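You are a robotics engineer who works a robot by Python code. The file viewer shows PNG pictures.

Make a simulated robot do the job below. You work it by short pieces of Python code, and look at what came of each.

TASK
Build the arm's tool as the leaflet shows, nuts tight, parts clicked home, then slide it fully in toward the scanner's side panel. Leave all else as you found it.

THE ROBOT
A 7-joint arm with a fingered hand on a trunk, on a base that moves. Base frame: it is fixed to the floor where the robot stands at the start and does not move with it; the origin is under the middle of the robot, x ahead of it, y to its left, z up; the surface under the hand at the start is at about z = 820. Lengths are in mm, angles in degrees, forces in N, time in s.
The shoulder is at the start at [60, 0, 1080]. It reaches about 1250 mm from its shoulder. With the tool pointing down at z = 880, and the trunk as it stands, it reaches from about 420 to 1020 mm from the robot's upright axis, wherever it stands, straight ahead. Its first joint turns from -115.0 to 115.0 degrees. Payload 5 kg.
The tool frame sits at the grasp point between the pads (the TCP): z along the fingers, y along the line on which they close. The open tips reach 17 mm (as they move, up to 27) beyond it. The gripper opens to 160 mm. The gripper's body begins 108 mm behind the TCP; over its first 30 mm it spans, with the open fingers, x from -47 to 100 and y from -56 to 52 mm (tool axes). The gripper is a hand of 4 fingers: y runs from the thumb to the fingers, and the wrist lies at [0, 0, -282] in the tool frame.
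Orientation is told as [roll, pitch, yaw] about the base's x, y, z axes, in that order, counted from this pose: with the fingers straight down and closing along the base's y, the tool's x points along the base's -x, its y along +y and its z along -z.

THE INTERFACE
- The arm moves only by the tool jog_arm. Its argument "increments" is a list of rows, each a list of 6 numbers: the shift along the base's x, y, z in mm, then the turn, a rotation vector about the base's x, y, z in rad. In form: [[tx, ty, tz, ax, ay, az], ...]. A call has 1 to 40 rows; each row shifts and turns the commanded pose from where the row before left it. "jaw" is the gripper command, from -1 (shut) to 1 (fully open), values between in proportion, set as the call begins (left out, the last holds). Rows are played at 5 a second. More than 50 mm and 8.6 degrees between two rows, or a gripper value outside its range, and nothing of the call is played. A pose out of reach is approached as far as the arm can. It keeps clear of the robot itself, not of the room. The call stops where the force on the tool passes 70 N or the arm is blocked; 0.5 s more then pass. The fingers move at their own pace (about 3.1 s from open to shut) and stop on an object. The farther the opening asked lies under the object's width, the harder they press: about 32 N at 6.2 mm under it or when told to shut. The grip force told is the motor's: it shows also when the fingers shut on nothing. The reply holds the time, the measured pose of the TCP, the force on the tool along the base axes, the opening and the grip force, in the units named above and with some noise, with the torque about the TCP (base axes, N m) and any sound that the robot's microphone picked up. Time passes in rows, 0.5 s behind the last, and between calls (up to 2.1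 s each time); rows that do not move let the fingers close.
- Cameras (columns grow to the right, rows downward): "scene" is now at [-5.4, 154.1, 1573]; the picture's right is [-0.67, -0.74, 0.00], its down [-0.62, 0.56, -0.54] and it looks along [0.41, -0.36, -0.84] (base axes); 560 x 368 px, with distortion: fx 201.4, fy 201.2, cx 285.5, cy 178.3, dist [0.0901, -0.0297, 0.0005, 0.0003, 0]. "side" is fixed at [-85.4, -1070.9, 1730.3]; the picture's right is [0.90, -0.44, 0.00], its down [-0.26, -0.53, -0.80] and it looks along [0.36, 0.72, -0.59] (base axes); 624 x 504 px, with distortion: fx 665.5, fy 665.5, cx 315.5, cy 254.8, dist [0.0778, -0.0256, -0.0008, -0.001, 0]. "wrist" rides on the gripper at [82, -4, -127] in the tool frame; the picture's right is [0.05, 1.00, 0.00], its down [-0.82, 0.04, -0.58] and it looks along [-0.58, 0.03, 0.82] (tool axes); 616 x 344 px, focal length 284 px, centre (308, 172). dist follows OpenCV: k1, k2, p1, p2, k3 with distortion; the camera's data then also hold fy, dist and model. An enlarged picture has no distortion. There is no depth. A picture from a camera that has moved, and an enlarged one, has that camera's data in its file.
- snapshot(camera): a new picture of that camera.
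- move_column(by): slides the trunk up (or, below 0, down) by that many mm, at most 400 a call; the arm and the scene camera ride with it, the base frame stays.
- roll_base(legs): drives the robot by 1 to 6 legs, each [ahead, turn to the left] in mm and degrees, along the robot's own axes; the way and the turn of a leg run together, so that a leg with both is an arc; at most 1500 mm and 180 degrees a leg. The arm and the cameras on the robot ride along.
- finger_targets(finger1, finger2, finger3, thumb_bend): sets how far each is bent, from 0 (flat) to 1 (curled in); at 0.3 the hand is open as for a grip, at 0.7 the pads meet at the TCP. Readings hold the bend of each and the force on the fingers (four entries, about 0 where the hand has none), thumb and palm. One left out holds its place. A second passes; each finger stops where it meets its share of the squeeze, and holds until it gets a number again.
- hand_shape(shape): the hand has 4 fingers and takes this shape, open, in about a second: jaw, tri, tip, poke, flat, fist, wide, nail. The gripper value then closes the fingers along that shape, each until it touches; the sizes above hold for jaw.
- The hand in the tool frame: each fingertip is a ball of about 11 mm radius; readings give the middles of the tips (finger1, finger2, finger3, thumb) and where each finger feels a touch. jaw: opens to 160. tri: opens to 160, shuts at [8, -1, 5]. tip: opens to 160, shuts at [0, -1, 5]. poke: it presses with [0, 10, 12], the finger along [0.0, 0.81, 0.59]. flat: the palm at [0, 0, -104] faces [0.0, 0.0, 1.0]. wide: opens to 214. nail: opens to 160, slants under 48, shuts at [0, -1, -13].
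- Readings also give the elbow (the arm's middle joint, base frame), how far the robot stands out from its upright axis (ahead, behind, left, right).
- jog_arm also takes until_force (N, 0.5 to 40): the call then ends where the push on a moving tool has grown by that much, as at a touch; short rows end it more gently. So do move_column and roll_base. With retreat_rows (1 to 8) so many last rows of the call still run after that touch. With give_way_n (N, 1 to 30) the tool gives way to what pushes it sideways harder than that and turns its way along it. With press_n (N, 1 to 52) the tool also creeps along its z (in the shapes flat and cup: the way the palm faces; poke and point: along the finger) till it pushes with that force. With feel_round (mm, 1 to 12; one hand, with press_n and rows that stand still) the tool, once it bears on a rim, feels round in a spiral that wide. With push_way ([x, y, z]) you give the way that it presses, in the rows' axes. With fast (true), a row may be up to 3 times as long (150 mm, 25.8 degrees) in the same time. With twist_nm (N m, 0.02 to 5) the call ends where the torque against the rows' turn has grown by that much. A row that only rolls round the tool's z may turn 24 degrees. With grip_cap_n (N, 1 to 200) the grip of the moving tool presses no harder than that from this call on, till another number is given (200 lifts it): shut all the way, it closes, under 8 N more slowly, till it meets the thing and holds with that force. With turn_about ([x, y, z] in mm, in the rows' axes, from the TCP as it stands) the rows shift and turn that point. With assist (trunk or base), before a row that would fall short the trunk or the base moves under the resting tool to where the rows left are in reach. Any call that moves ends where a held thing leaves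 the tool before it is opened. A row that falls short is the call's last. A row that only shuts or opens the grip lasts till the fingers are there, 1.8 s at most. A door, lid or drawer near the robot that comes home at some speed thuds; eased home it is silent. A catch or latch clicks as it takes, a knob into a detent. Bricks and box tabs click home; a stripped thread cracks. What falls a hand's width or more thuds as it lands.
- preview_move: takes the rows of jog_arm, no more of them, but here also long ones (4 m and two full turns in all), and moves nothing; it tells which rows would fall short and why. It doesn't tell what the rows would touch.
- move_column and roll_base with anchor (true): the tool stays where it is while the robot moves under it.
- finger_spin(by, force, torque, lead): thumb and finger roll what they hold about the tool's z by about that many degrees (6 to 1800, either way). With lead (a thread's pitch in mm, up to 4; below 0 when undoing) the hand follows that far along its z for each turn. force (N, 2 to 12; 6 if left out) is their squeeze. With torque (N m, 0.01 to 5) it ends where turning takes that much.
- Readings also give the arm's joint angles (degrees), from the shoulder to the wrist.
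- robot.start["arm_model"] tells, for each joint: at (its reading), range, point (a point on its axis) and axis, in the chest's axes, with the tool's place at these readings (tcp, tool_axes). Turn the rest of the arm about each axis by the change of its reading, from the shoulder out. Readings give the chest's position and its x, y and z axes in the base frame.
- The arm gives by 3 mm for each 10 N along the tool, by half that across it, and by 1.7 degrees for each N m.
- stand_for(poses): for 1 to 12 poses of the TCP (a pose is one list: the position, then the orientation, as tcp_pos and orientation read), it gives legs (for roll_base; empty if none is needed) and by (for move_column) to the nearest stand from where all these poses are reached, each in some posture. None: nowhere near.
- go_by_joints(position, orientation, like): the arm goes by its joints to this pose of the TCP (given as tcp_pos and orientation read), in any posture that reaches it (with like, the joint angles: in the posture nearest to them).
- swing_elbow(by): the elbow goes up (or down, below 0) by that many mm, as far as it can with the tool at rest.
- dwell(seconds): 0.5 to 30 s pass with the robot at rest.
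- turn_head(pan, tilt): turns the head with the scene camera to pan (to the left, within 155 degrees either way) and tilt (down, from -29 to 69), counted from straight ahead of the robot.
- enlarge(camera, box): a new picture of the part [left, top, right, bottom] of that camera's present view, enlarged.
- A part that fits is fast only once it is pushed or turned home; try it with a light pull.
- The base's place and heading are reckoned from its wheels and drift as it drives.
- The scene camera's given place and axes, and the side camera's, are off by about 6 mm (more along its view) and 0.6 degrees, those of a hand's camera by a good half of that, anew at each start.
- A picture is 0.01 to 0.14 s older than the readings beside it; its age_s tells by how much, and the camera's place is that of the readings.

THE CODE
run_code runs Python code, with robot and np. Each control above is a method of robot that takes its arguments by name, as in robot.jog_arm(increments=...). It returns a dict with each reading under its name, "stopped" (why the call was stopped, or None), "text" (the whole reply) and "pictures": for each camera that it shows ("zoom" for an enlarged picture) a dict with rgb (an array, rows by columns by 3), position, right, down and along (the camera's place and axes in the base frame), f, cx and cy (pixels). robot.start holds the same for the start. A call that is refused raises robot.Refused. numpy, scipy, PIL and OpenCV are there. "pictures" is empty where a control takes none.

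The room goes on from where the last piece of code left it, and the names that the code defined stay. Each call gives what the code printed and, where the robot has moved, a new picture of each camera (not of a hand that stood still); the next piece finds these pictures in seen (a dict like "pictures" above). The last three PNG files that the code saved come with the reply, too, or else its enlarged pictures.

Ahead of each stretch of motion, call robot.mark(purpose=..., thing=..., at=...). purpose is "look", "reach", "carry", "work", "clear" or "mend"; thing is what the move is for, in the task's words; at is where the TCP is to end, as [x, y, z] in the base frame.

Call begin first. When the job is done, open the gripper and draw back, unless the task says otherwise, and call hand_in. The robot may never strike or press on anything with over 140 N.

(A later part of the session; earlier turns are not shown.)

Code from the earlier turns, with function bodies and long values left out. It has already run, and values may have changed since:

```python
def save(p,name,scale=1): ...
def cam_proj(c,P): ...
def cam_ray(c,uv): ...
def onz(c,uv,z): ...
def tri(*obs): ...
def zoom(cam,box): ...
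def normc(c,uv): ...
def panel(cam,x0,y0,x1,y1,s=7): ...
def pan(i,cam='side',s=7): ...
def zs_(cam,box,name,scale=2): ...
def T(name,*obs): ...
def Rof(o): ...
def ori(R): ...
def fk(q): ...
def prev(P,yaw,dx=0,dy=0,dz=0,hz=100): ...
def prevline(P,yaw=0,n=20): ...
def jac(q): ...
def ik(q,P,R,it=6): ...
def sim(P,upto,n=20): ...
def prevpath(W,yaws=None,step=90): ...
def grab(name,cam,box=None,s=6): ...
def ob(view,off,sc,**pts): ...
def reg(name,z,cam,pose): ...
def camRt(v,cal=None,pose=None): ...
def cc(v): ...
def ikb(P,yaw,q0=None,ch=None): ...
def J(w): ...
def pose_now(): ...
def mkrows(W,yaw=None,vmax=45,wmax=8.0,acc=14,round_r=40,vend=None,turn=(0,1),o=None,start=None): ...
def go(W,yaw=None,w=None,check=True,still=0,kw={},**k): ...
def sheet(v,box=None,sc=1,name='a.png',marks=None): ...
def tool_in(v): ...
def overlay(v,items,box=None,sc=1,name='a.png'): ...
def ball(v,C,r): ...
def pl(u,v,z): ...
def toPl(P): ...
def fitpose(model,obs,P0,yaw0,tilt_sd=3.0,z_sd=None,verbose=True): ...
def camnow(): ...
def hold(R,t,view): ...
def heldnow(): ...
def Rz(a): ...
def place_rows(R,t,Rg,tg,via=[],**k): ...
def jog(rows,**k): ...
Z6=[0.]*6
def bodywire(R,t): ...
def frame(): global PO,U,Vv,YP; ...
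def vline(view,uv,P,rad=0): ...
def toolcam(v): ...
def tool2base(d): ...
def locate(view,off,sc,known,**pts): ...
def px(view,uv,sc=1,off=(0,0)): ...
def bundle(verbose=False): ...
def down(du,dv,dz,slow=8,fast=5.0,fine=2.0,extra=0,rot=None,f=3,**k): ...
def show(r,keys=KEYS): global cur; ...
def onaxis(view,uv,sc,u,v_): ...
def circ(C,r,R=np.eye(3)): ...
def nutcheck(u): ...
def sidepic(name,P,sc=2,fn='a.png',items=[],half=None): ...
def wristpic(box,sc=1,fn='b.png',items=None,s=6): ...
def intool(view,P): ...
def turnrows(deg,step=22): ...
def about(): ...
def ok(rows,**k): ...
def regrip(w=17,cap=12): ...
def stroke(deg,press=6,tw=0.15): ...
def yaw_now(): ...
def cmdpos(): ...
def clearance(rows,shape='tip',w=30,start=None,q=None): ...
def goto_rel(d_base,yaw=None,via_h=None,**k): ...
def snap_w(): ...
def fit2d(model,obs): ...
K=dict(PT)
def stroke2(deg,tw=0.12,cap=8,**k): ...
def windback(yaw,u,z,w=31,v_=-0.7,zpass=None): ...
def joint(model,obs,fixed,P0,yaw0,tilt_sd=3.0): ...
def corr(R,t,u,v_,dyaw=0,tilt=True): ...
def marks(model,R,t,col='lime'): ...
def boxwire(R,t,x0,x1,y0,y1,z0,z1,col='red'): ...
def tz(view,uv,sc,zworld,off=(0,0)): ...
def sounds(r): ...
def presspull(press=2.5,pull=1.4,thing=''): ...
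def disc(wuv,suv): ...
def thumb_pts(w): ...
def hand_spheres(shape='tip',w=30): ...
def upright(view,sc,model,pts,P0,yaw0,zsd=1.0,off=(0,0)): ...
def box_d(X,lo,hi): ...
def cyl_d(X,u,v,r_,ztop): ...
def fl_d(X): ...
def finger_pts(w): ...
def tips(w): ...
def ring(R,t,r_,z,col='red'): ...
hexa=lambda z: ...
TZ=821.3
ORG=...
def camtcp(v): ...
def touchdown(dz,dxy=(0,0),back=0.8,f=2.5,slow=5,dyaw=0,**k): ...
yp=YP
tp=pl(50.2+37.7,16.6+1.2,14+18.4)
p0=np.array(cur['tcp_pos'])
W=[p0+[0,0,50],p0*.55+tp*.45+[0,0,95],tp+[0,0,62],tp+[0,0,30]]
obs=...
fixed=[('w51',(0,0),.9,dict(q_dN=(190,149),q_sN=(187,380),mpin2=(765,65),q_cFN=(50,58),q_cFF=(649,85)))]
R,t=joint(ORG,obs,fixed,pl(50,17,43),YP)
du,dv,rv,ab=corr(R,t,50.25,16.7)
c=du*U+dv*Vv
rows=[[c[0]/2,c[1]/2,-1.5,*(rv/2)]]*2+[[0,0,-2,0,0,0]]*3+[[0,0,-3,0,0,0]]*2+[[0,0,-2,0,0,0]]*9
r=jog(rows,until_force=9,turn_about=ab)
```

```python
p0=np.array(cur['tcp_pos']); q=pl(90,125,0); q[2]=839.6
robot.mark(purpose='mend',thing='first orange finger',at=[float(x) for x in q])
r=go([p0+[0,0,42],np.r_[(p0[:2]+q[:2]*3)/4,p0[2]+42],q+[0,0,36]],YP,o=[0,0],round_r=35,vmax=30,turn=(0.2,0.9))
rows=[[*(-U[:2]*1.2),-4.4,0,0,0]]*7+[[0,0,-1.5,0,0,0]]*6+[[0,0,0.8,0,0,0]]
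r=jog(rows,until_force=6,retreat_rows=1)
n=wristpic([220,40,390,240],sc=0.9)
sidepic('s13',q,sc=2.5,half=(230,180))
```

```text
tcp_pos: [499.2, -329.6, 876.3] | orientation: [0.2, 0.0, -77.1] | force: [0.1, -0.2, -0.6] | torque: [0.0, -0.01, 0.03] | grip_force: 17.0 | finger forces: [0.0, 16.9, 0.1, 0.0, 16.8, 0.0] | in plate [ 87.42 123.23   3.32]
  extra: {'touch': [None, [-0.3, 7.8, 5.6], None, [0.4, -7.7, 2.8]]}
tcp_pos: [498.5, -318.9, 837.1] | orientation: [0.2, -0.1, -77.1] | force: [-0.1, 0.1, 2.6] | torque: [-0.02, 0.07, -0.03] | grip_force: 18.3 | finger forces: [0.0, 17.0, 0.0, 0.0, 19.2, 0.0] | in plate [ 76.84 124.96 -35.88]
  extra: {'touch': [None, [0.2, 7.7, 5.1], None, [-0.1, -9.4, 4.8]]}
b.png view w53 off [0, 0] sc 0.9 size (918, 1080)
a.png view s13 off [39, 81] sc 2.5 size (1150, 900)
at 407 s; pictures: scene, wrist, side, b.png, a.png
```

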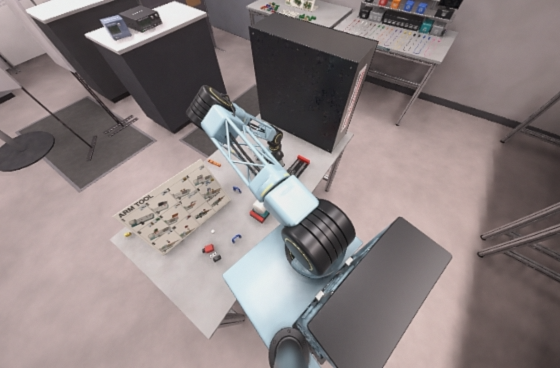

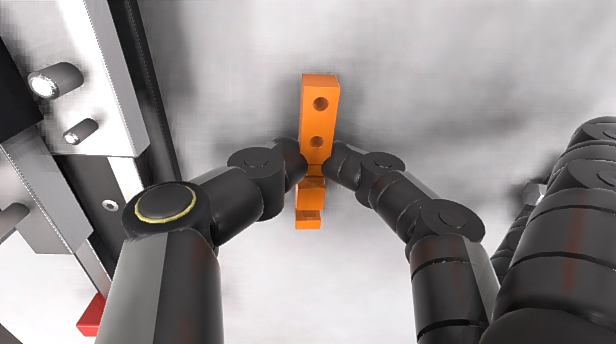

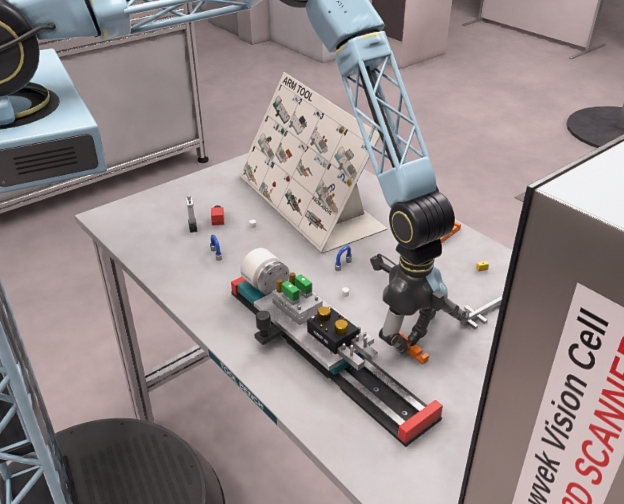

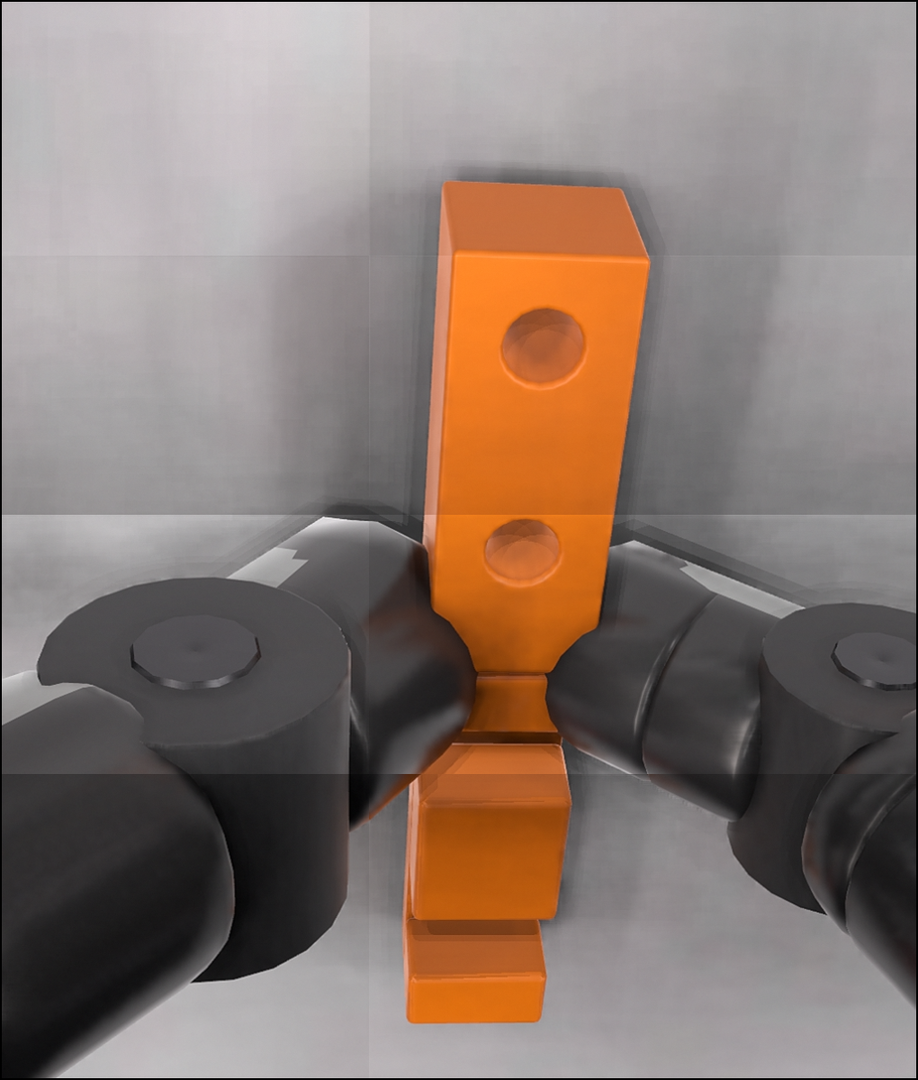

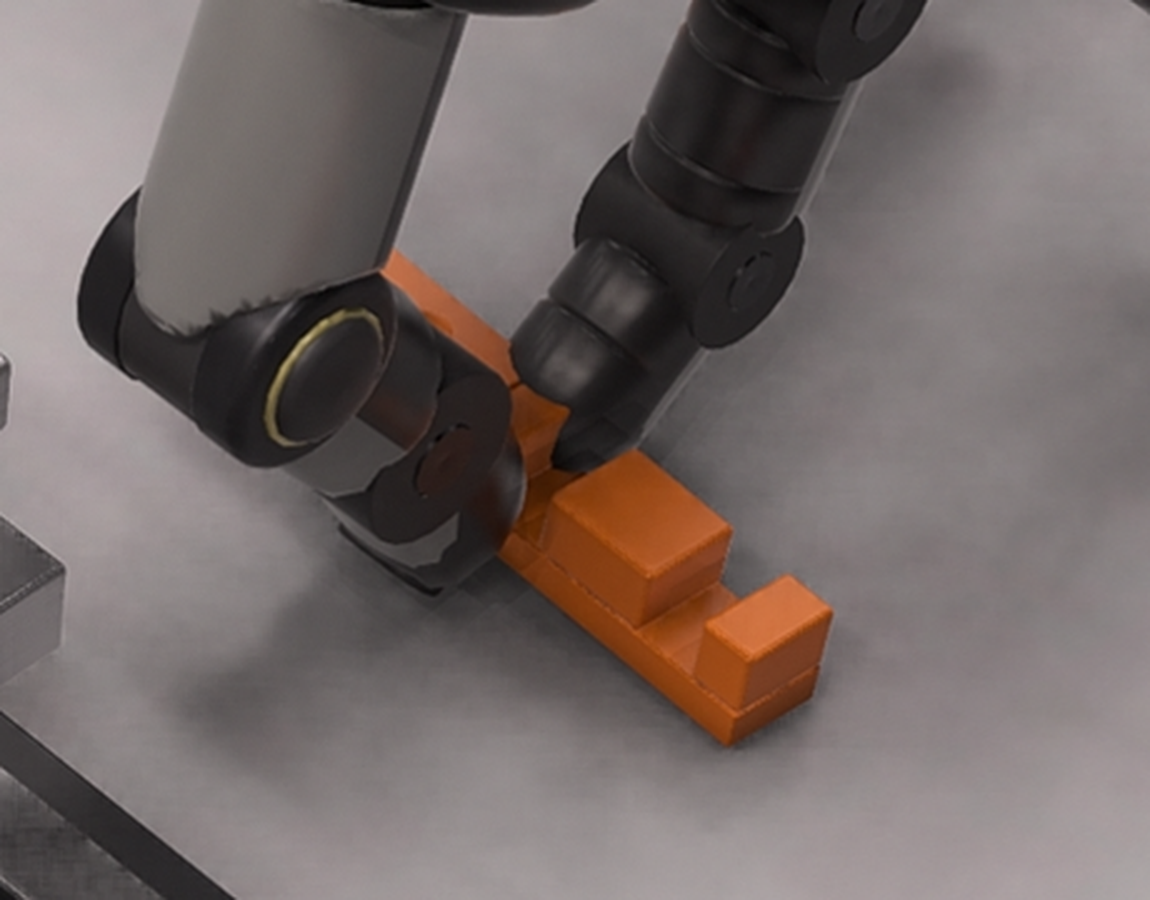

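```python
obs=[('w53',(0,0),.9,dict(h1=(543,349),h2=(522,553),tRN=(454,251),tRF=(651,258),bRN=(443,181),bRF=(622,188),tFN=(409,1022),tFF=(541,1023),s2aN=(414,918),s2aF=(557,920))),
     ('s13',(39,81),2.5,dict(bFN=(729,747),bFF=(815,697),tFN=(748,660),tFF=(834,611),s2bF=(789,574),s2aN=(648,578),s2aF=(733,528),s1bF=(636,448),s1bN=(552,497)))]
R,t=joint(ORG,obs,[],pl(42,125,-52),YP)
print('origin in tool',intool('w53',t),'top in tool',intool('w53',t+R@[35,0,16]))
```

```text
in plate [ 41.56 124.31 -47.42] dyaw -0.44 tilt [2.25 4.12] sd [0.36 0.42 0.6  0.24 0.33 0.11] cam [0.05 1.11 0.68]
 res {'w53:s2aN': [-0.2, 4.2], 's13:bFN': [-1.2, 1.3], 's13:s2aN': [1.3, 0.9], 's13:s2aF': [1.8, 0.5]}
origin in tool [35.46 -0.28 12.55] top in tool [-0.38  0.4  -1.47]
at 407 s; pictures: none, as the robot has not moved
```

```python
robot.mark(purpose='mend',thing='first orange finger',at=[498.5,-318.9,839.6])
r=jog([[0,0,1.2,0,0,0],[0,0,2.0,0,0,0],Z6],jaw=J(24),grip_cap_n=30)
r=show(robot.finger_targets(finger1=0.7,finger2=0.7,finger3=0.7,thumb_bend=0.7)); print(r['fingertips'],r['bend'],r['gripper_width'])
```

```text
tcp_pos: [498.3, -320.5, 839.8] | orientation: [0.3, -0.1, -77.1] | force: [0.7, -1.0, 0.3] | torque: [0.03, -0.02, 0.02] | grip_force: 0.0 | finger forces: [0.0, 0.0, 0.1, 0.0, 0.0, 0.0] | in plate [ 78.36 124.4  -33.18]
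tcp_pos: [502.1, -320.1, 845.6] | orientation: [1.0, -0.4, -77.0] | force: [4.1, 1.5, 8.6] | torque: [0.0, -0.62, 0.07] | grip_force: 15.8 | finger forces: [2.2, 11.1, 6.8, 0.1, 11.1, 0.1] | in plate [ 78.82 128.2  -27.38]
  extra: {'mean force': [-0.19, 0.01, 3.48], 'touch': [[30.3, 67.9, 25.0], [0.0, 17.5, 8.2], [-30.1, 64.1, 24.4], [-0.2, 1.0, 6.6]]}
[[30.3, 69.7, 15.6], [0.5, 24.1, 10.6], [-30.5, 63.9, 16.3], [0.0, -7.5, 2.2]] [0.39, 0.62, 0.39, 0.72] 68.9
at 410 s; pictures: scene, wrist, side
```

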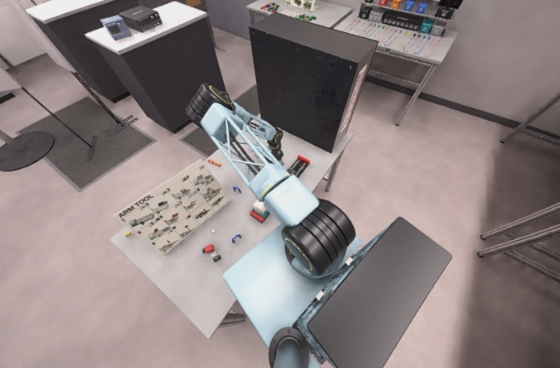

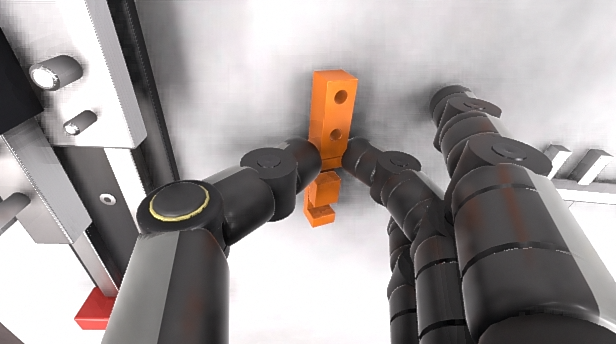

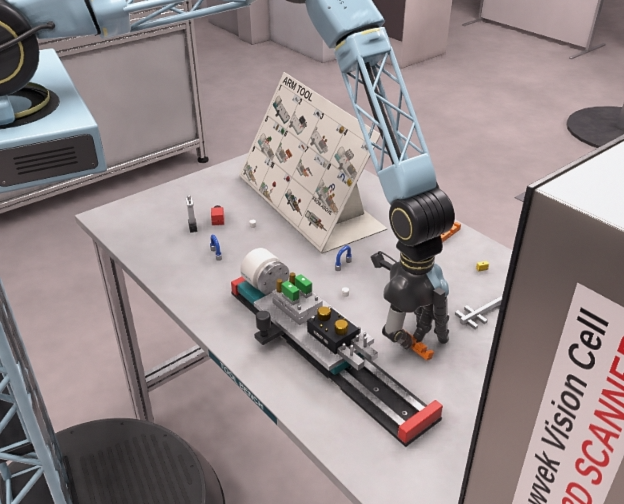

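```python
robot.mark(purpose='mend',thing='first orange finger',at=[500,-320,935])
r=jog([Z6],jaw=J(50))
p0=np.array(cur['tcp_pos'])
r=go([p0+[0,0,40],p0+Vv*45+[0,0,62]],YP,o=[0,0],round_r=25)
r=show(robot.hand_shape(shape='jaw'))
n=wristpic([215,20,345,170],sc=1.1)
```

```text
tcp_pos: [497.0, -320.4, 839.2] | orientation: [0.2, 0.0, -77.1] | force: [-0.3, 0.5, 0.2] | torque: [0.01, -0.02, 0.0] | grip_force: 0.1 | finger forces: [0.0, 0.0, 0.1, 0.0, 0.0, 0.0] | in plate [ 77.97 123.16 -33.78]
  extra: {'mean force': [0.62, 0.56, 4.12]}
tcp_pos: [541.2, -309.1, 902.5] | orientation: [-0.4, 0.1, -77.2] | force: [-0.1, 0.2, -0.3] | torque: [0.02, 0.04, -0.01] | grip_force: 0.2 | finger forces: [0.1, 0.1, 0.1, 0.0, 0.1, 0.0] | in plate [ 76.92 168.77  29.52]
tcp_pos: [541.3, -308.9, 902.5] | orientation: [-0.4, 0.1, -77.2] | force: [-0.1, -0.4, -0.3] | torque: [0.0, 0.04, 0.0] | grip_force: 0.0 | finger forces: [0.0, 0.1, 0.0, 0.1, 0.0, 0.0] | in plate [ 76.75 168.91  29.52]
b.png view w54 off [0, 0] sc 1.1 size (856, 990)
at 414 s; pictures: scene, wrist, side, b.png
```

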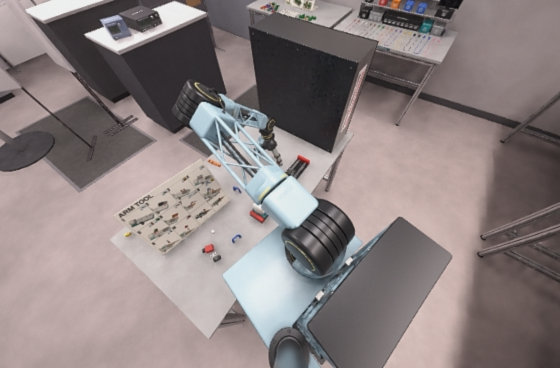

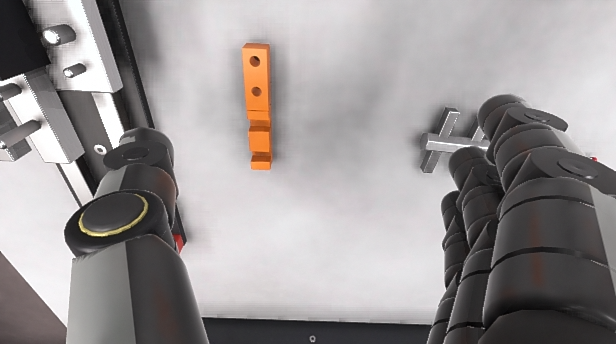

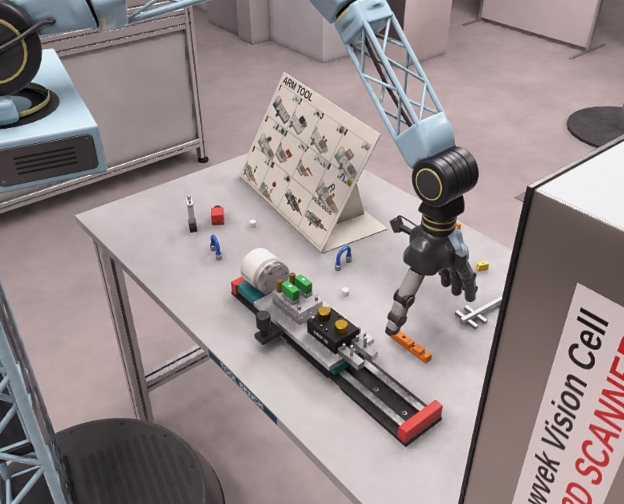

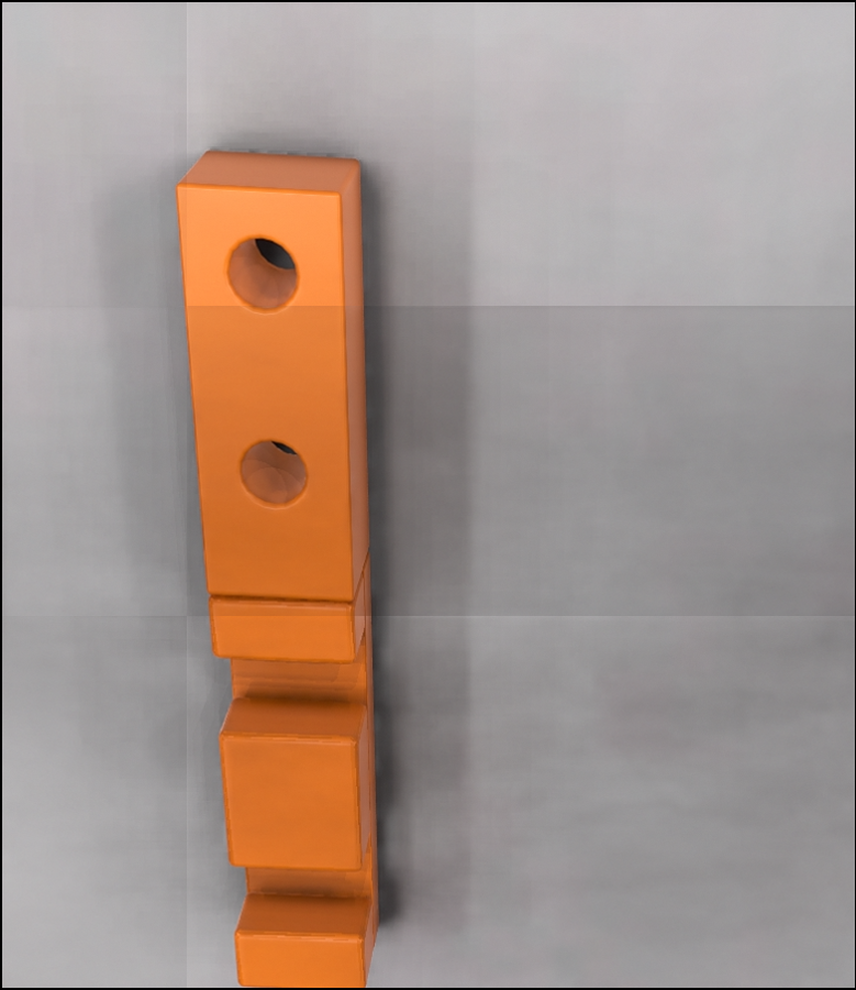

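```python
x=upright('w54',1.1,ORG,dict(h1=(263,274),h2=(273,474),tRN=(176,184),tRF=(342,193),bRN=(208,150),bRF=(360,159),jN=(208,596),jF=(354,601),s2aN=(229,865),s2aF=(359,870)),pl(42,132,-52),YP)
tc=camtcp('w54'); g=x[:3]+Rz(x[3])@[35.5,0,0]-Rof([0,0,x[3]])@np.array([0,-1.0,0]); d=g-tc; print('offset',d,'dyaw',x[3]-cur['orientation'][2])
dz=cur['tcp_pos'][2]-839.0; dy=np.radians(x[3]-cur['orientation'][2])
rows=[[d[0]/8,d[1]/8,-3.2,0,0,dy/8]]*8+[[0,0,-(dz-25.6-5)/7,0,0,0]]*7+[[0,0,-1.5,0,0,0]]*6+[[0,0,0.8,0,0,0]]
robot.mark(purpose='mend',thing='first orange finger',at=[float(a) for a in np.array(cur['tcp_pos'])+[d[0],d[1],-dz]])
r=jog(rows,until_force=2.5,retreat_rows=1,jaw=J(30)); print(r['fingertips'])
n=wristpic([260,50,370,200],sc=1.0)
```

```text
pose [ 495.43 -285.84  818.17  -76.99] res [1.0, 0.0, 1.0, -2.0, -0.0, -1.0, 0.0, 0.0, -2.0, -1.0, 1.0, -1.0, -1.0, -1.0, -0.0, 2.0, -1.0, 1.0, 2.0, 3.0]
offset [-36.92 -11.23 -83.44] dyaw 0.20867128149022562
tcp_pos: [505.9, -320.8, 839.2] | orientation: [-0.3, 0.1, -77.1] | force: [0.0, -0.3, 0.1] | torque: [-0.01, -0.01, 0.0] | grip_force: 0.1 | finger forces: [0.0, 0.0, 0.1, 0.0, 0.0, 0.0] | in plate [ 80.36 131.74 -33.78]
  extra: {'a touch in row 20; it went on from row 22': ''}
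[[30.0, 24.5, 5.8], [-0.3, 25.0, 6.1], [-29.7, 24.9, 6.3], [-0.6, -27.0, 4.0]]
b.png view w55 off [0, 0] sc 1.0 size (660, 900)
at 419 s; pictures: scene, wrist, side, b.png
```

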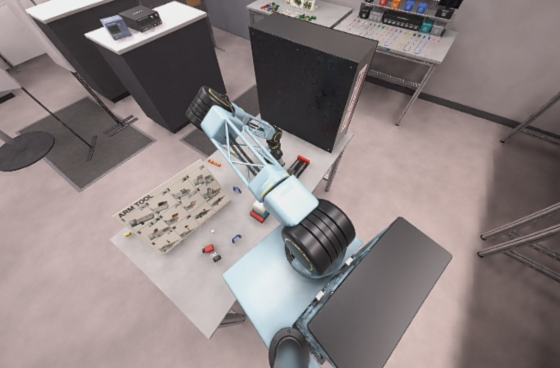

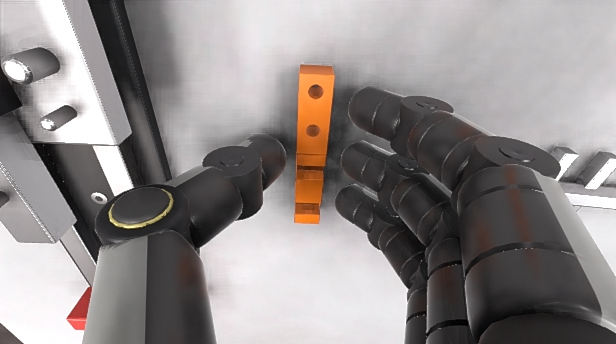

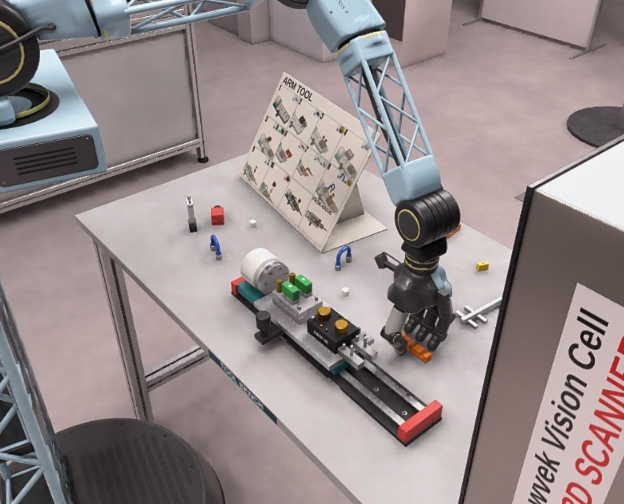

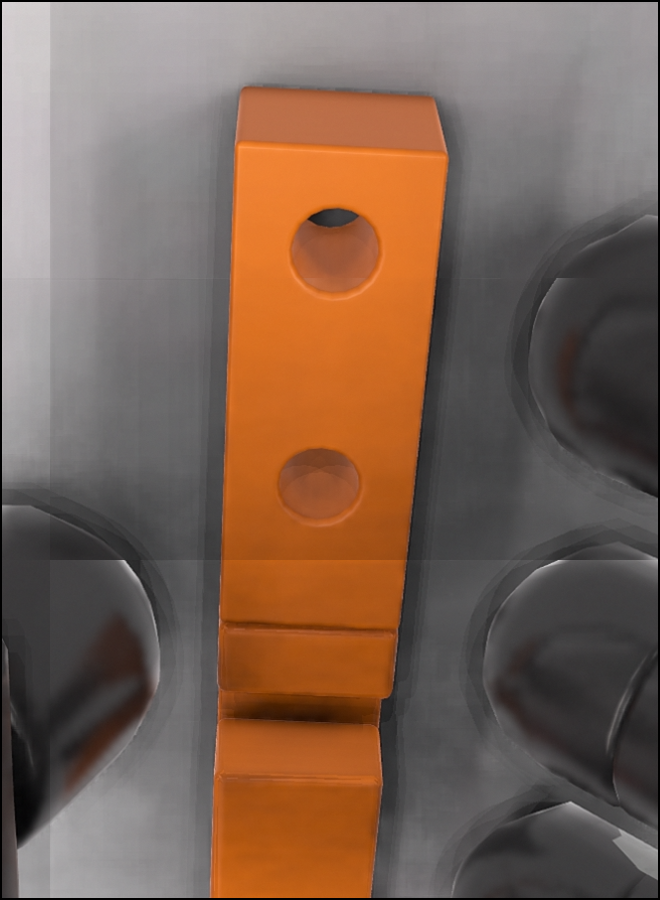

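```python
x=upright('w55',1,ORG,dict(h1=(335,254),h2=(318,486),tRN=(235,142),tRF=(448,153),bRN=(242,87),bRF=(433,97),jN=(221,622),jF=(398,630)),pl(42,132,-52),YP,zsd=5)
print(intool('w55',x[:3]),camtcp('w55'))
for uv,z in (((335,254),16),((318,486),16),((310,626),16)): print(tz('w55',uv,1,TZ+z))
```

```text
pose [ 496.46 -285.56  819.61  -76.9 ] res [-0.0, -1.0, 1.0, -3.0, 1.0, 2.0, -0.0, 2.0, -1.0, -1.0, 1.0, -1.0, -1.0, 1.0, 0.0, 1.0]
[37.29 -1.33 20.41] [ 506.27 -321.48  839.91]
[37.97 -1.49  2.33]
[18.14 -1.49  2.29]
[ 4.41 -1.3   2.27]
at 419 s; pictures: none, as the robot has not moved
```

```python
robot.mark(purpose='mend',thing='first orange finger',at=[float(x) for x in cur['tcp_pos']])
r=jog([[*(-2*U),0,0,0],Z6,Z6,Z6,Z6],jaw=-1,grip_cap_n=30); print(r['gripper_width'],r['fingertips'])
tp=pl(50.2+35.6,16.6+1.0,14+18.4); p0=np.array(cur['tcp_pos'])
W=[p0+[0,0,70],np.r_[p0[:2]*.6+tp[:2]*.4,tp[2]+48],tp+[0,0,46],tp+[0,0,28]]
if r['finger forces'][4]>12:
    robot.mark(purpose='carry',thing='first orange finger',at=[float(x) for x in tp])
    r=go(W,YP,o=[0,0],round_r=30,vmax=32)
    n=wristpic([220,40,390,240],sc=0.9)
    sidepic('s12',pl(85,10,35),sc=2.5,half=(230,180))
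```

```text
tcp_pos: [504.9, -319.2, 839.0] | orientation: [-0.3, 0.1, -77.1] | force: [0.6, 0.1, 1.1] | torque: [-0.02, 0.01, 0.0] | grip_force: 29.8 | finger forces: [5.5, 6.8, 6.3, 0.0, 18.7, 0.0] | in plate [ 78.58 131.13 -33.98]
  extra: {'mean force': [0.18, -0.15, 0.52], 'touch': [[30.4, 7.9, 5.5], [0.1, 7.3, 6.3], [-30.5, 6.0, 6.2], [0.8, -8.6, 5.1]]}
12.5 [[30.0, 16.1, 6.2], [0.3, 15.1, 6.0], [-30.0, 14.0, 6.5], [0.7, -19.7, 2.4]]
tcp_pos: [395.2, -351.2, 933.0] | orientation: [0.1, -0.1, -76.5] | force: [0.1, 0.4, -0.2] | torque: [-0.01, -0.01, -0.01] | grip_force: 29.8 | finger forces: [8.9, 10.0, 9.4, 0.0, 28.4, 0.1] | in plate [85.02 17.04 60.02]
  extra: {'touch': [[30.5, 8.2, 4.1], [1.4, 6.1, 5.8], [-30.1, 5.6, 5.9], [-0.5, -8.6, 3.6]]}
b.png view w56 off [0, 0] sc 0.9 size (918, 1080)
a.png view s12 off [41, 84] sc 2.5 size (1150, 900)
at 423 s; pictures: scene, wrist, side, b.png, a.png
```

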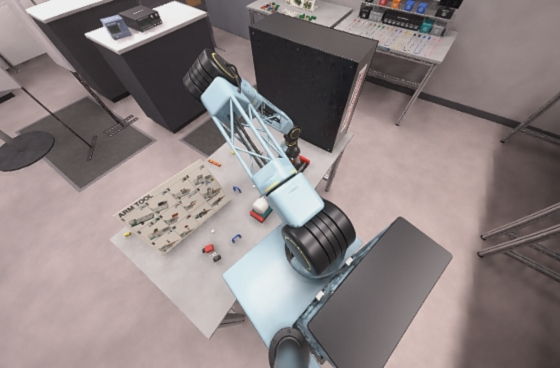

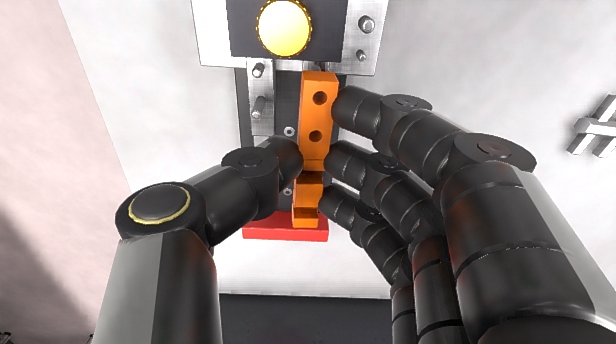

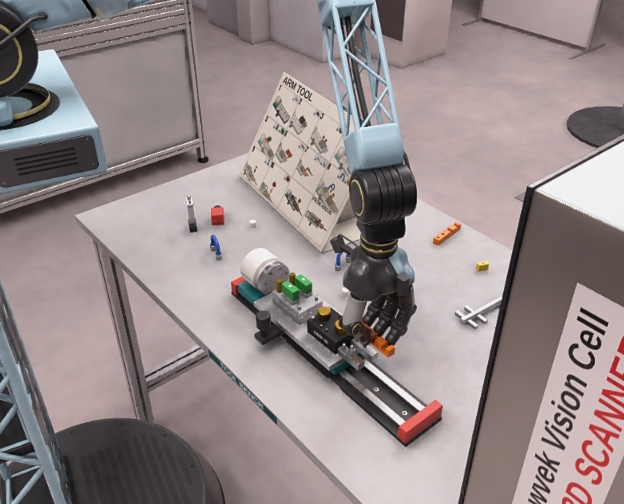

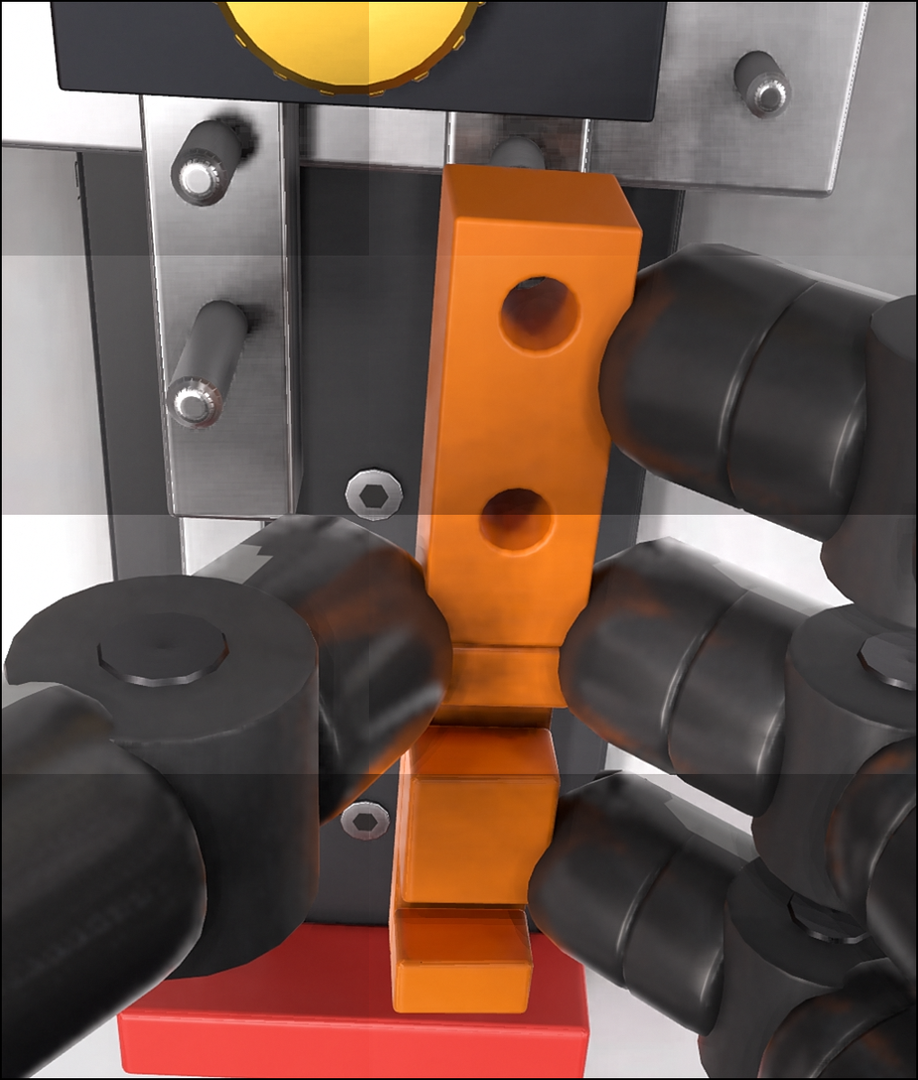

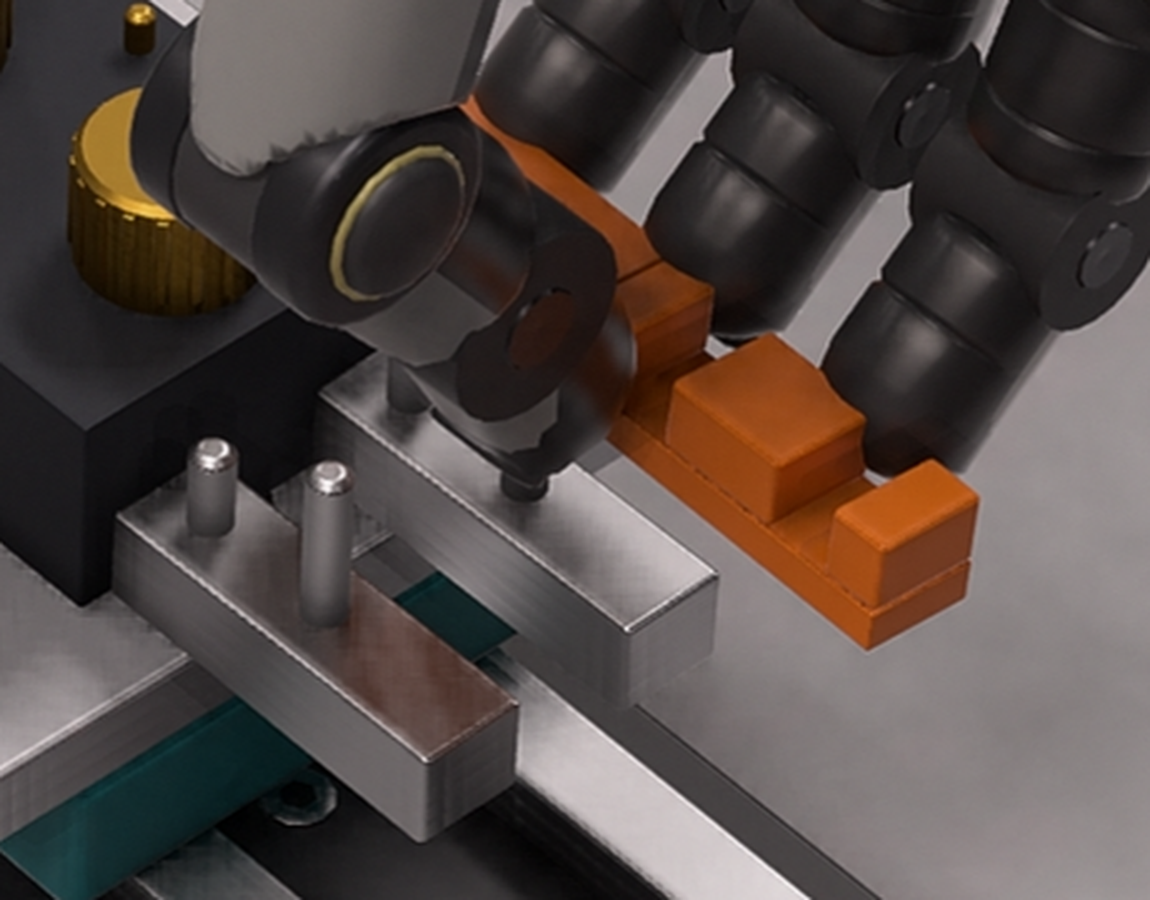

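```python
obs=[('w56',(0,0),.9,dict(h1=(539,316),h2=(516,522),tRN=(456,219),tRF=(641,227),bRN=(446,164),bRF=(614,174),tFN=(394,1011),tFF=(528,1013),s2aN=(401,902),s2bN=(398,963),s2bF=(533,964),s1bN=(411,772),s1bF=(557,778))),
     ('s12',(41,84),2.5,dict(bFN=(868,651),bFF=(966,596),tFN=(883,549),tFF=(981,494),s2bF=(933,459),s2bN=(833,513),s2aN=(778,468),s2aF=(866,418),s1bF=(770,333),s1bN=(673,387)))]
fixed=[('w56',(0,0),.9,dict(q_dN=(197,178),q_sN=(193,405),mpin2=(769,96),q_cFN=(59,89),q_cFF=(654,120)))]
del obs[1][3]['s2aF']
R,t=joint(ORG,obs,fixed,pl(50,17,43),YP); print('hole2 bottom',toPl(t+R@[20,0,0]))
# free points by triangulation in the part's frame
for k in ('tFN','tFF','s2bF','s2bN','s2aN','s1bF','s1bN'):
    P,e=tri(px('w56',obs[0][3][k],.9),px('s12',obs[1][3][k],2.5,(41,84))); print(k,(R.T@(P-t)).round(1),e)
# far dowel seen in w52 against the near pins
locate('w52',(0,0),.9,K,q_dN=(159,125),q_sN=(161,391),mpin2=(817,17),q_cFF=(696,52))
print('far dowel',toPl(onz(*px('w52',(537,143),.9),K['q_dF'][2])),'near',toPl(onz(*px('w52',(159,125),.9),K['q_dN'][2])),toPl(onz(*px('w52',(161,391),.9),K['q_sN'][2])))
```

```text
in plate [50.44 16.56 41.93] dyaw -1.38 tilt [-1.17  3.29] sd [0.12 0.12 0.28 0.24 0.33 0.1 ] cam [0.27 1.   0.24]
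 res {'w56:tRN': [-2.6, -3.1], 'w56:s1bN': [-0.4, 5.1], 'w56:s1bF': [4.2, 3.1], 's12:bFN': [-0.3, 1.7], 's12:bFF': [0.6, 1.4], 's12:s1bF': [1.3, -0.8], 'w56:q_cFF': [-3.3, 2.8]}
hole2 bottom [70.43 16.09 42.09]
tFN [85.9 -7.8 16.1] [0.0, 0.0]
tFF [85.8  8.  16.1] [0.2, 0.2]
s2bF [78.1  7.9 15.9] [0.1, 0.1]
s2bN [78.1 -8.  15.9] [0.2, 0.2]
s2aN [68.8 -8.  15.9] [0.0, 0.0]
s1bF [50.9  7.6 15.7] [0.0, 0.0]
s1bN [50.9 -7.9 15.4] [0.1, 0.1]
cam fix [-0.62 -0.76  0.76 -0.    0.01 -0.  ] res {'q_dN': [0.1, 0.9], 'q_sN': [-1.1, -0.8], 'mpin2': [1.3, -2.8], 'q_cFF': [-0.6, 2.8]}
far dowel [50.36 16.74 25.61] near [ 50.25 -16.38  25.8 ] [ 70.39 -16.06  36.75]
at 423 s; pictures: none, as the robot has not moved
```

```python
t2=t+R@[20,0,0]
du,dv,rv,ab=corr(R,t2,70.25,16.85,dyaw=0.5); c=du*U+dv*Vv; print(du,dv,rv)
robot.mark(purpose='carry',thing='first orange finger',at=[float(x) for x in tp])
r=jog([[c[0]/3,c[1]/3,-1.0,*(rv/3)]]*3,turn_about=ab)
n=wristpic([220,40,390,240],sc=0.9)
sidepic('s12',pl(85,10,35),sc=2.5,half=(230,180))
```

```text
-0.18145713986007195 0.7598219618073436 [ 0.02 -0.06  0.03]
tcp_pos: [395.6, -351.4, 930.1] | orientation: [3.7, 0.4, -74.8] | force: [0.0, 0.4, -0.3] | torque: [0.02, 0.04, -0.02] | grip_force: 30.0 | finger forces: [8.7, 10.0, 9.5, 0.0, 28.3, 0.1] | in plate [85.3  17.38 57.12]
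  extra: {'touch': [[30.2, 8.4, 4.8], [0.0, 7.3, 6.1], [-30.5, 6.2, 6.2], [-0.1, -9.6, 4.0]]}
b.png view w57 off [0, 0] sc 0.9 size (918, 1080)
a.png view s12 off [41, 84] sc 2.5 size (1150, 900)
at 424 s; pictures: scene, wrist, side, b.png, a.png
```

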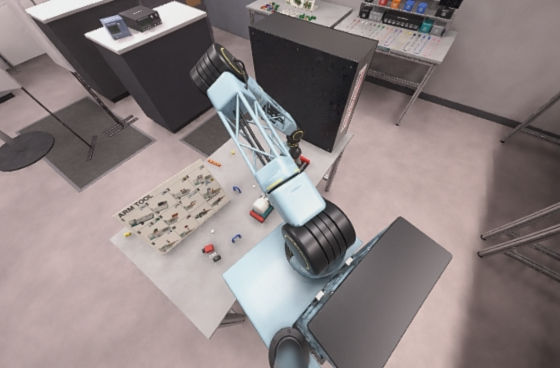

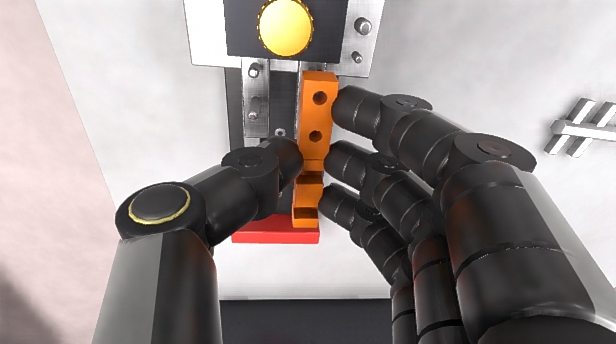

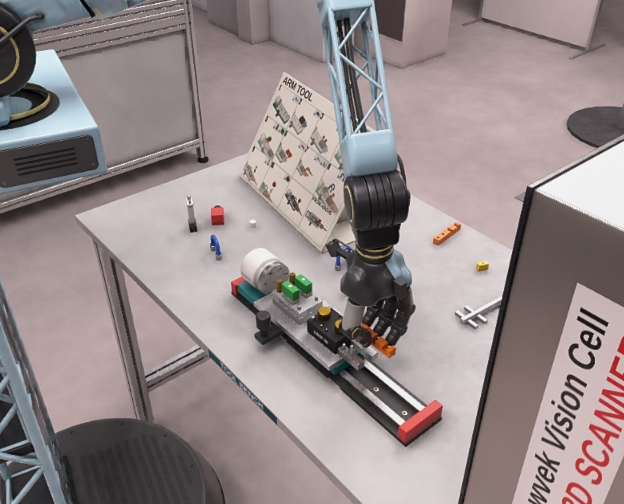

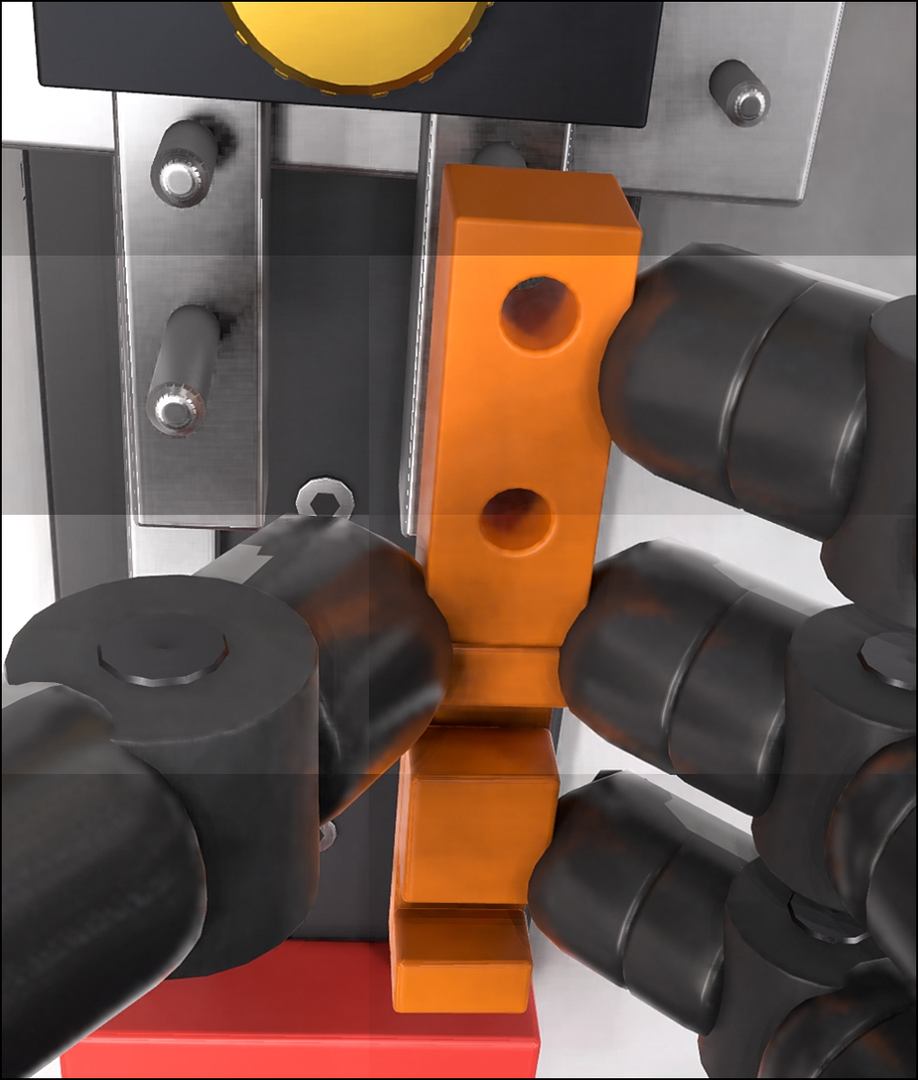

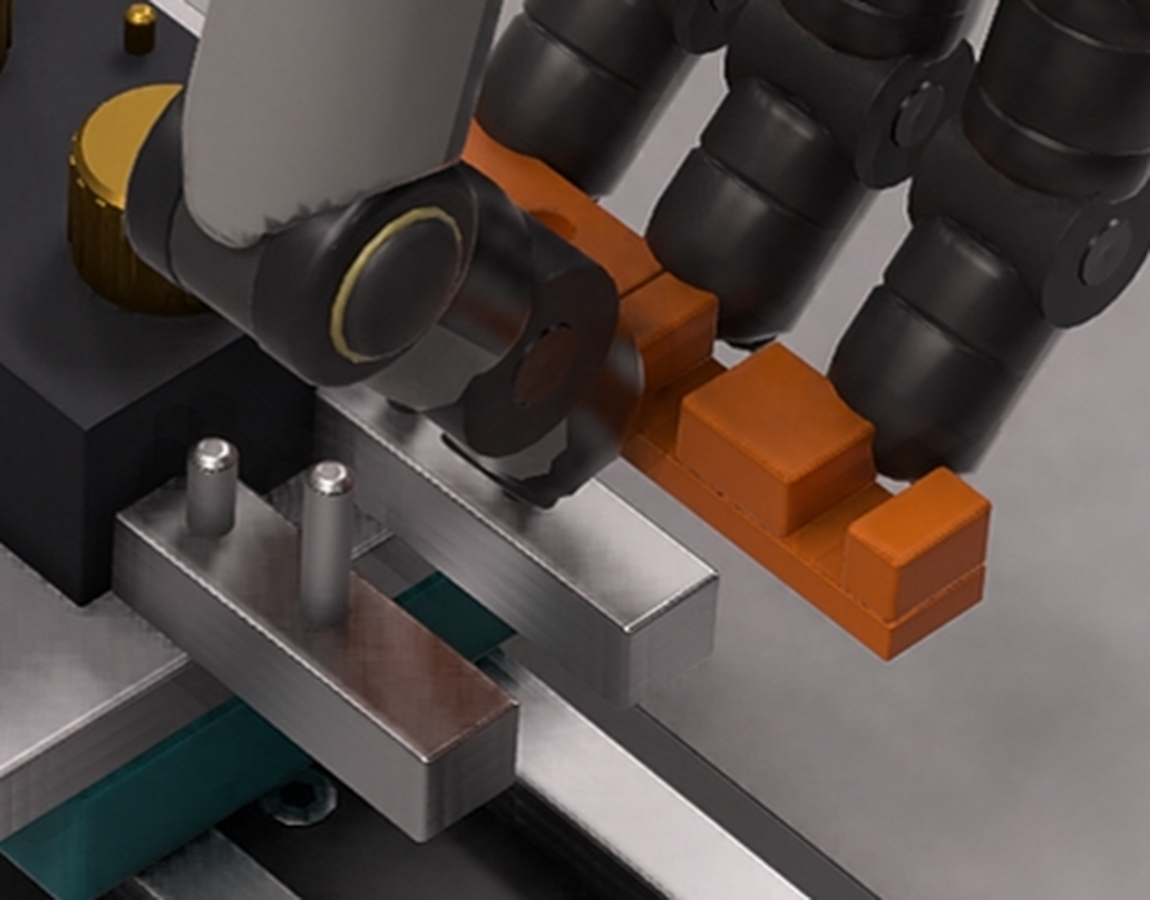

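```python
obs=[('w57',(0,0),.9,obs[0][3]),
     ('s12',(41,84),2.5,dict(bFN=(888,661),bFF=(983,600),tFN=(895,562),tFF=(993,504),s2bF=(945,465),s2bN=(846,524),s2aN=(790,482),s1bF=(778,342),s1bN=(681,402)))]
fixed=[('w57',(0,0),.9,dict(q_dN=(179,179),q_sN=(175,412),mpin2=(749,105),q_cFN=(39,84),q_cFF=(647,127)))]
R,t=joint(ORG,obs,fixed,pl(50,17,40),YP); print('hole2 bottom',toPl(t+R@[20,0,0]))
```

```text
in plate [50.61 16.97 39.86] dyaw 0.36 tilt [-0.16  0.39] sd [0.12 0.12 0.28 0.24 0.32 0.1 ] cam [ 0.89 -0.51  0.39]
 res {'w57:s1bN': [-0.1, 5.4], 'w57:s1bF': [4.2, 2.6], 's12:bFN': [-0.7, 1.5], 'w57:q_cFF': [-4.5, 2.1]}
hole2 bottom [70.61 17.09 39.89]
at 424 s; pictures: none, as the robot has not moved
```

```python
c=-0.35*U-0.2*Vv
rows=[[c[0],c[1],-1.5,0,0,0]]+[[0,0,-1.5,0,0,0]]*3+[[0,0,-2,0,0,0]]*12
r=jog(rows,until_force=8); print(sounds(r))
n=wristpic([220,60,390,200],sc=0.9)
sidepic('s12',pl(85,10,35),sc=2.5,half=(230,180),items=boxwire(Rz(YP+.5),pl(50.2,16.7,14),-8,86,-8,8,0,16))
```

```text
tcp_pos: [395.7, -352.4, 903.8] | orientation: [3.7, 0.4, -74.9] | force: [-0.2, 0.7, 1.7] | torque: [0.01, -0.01, 0.04] | grip_force: 29.9 | finger forces: [9.0, 10.3, 10.1, 0.0, 29.5, 0.1] | in plate [86.3  17.25 30.82]
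STOPPED: stopped in row 16: the force on the tool changed by as much as was asked; the commanded po
  extra: {'touch': [[31.1, 8.1, 5.2], [0.6, 6.7, 5.8], [-29.8, 6.5, 5.2], [0.0, -9.0, 4.1]]}
[]
b.png view w58 off [0, 0] sc 0.9 size (918, 756)
a.png view s12 off [41, 84] sc 2.5 size (1150, 900)
at 428 s; pictures: scene, wrist, side, b.png, a.png
```

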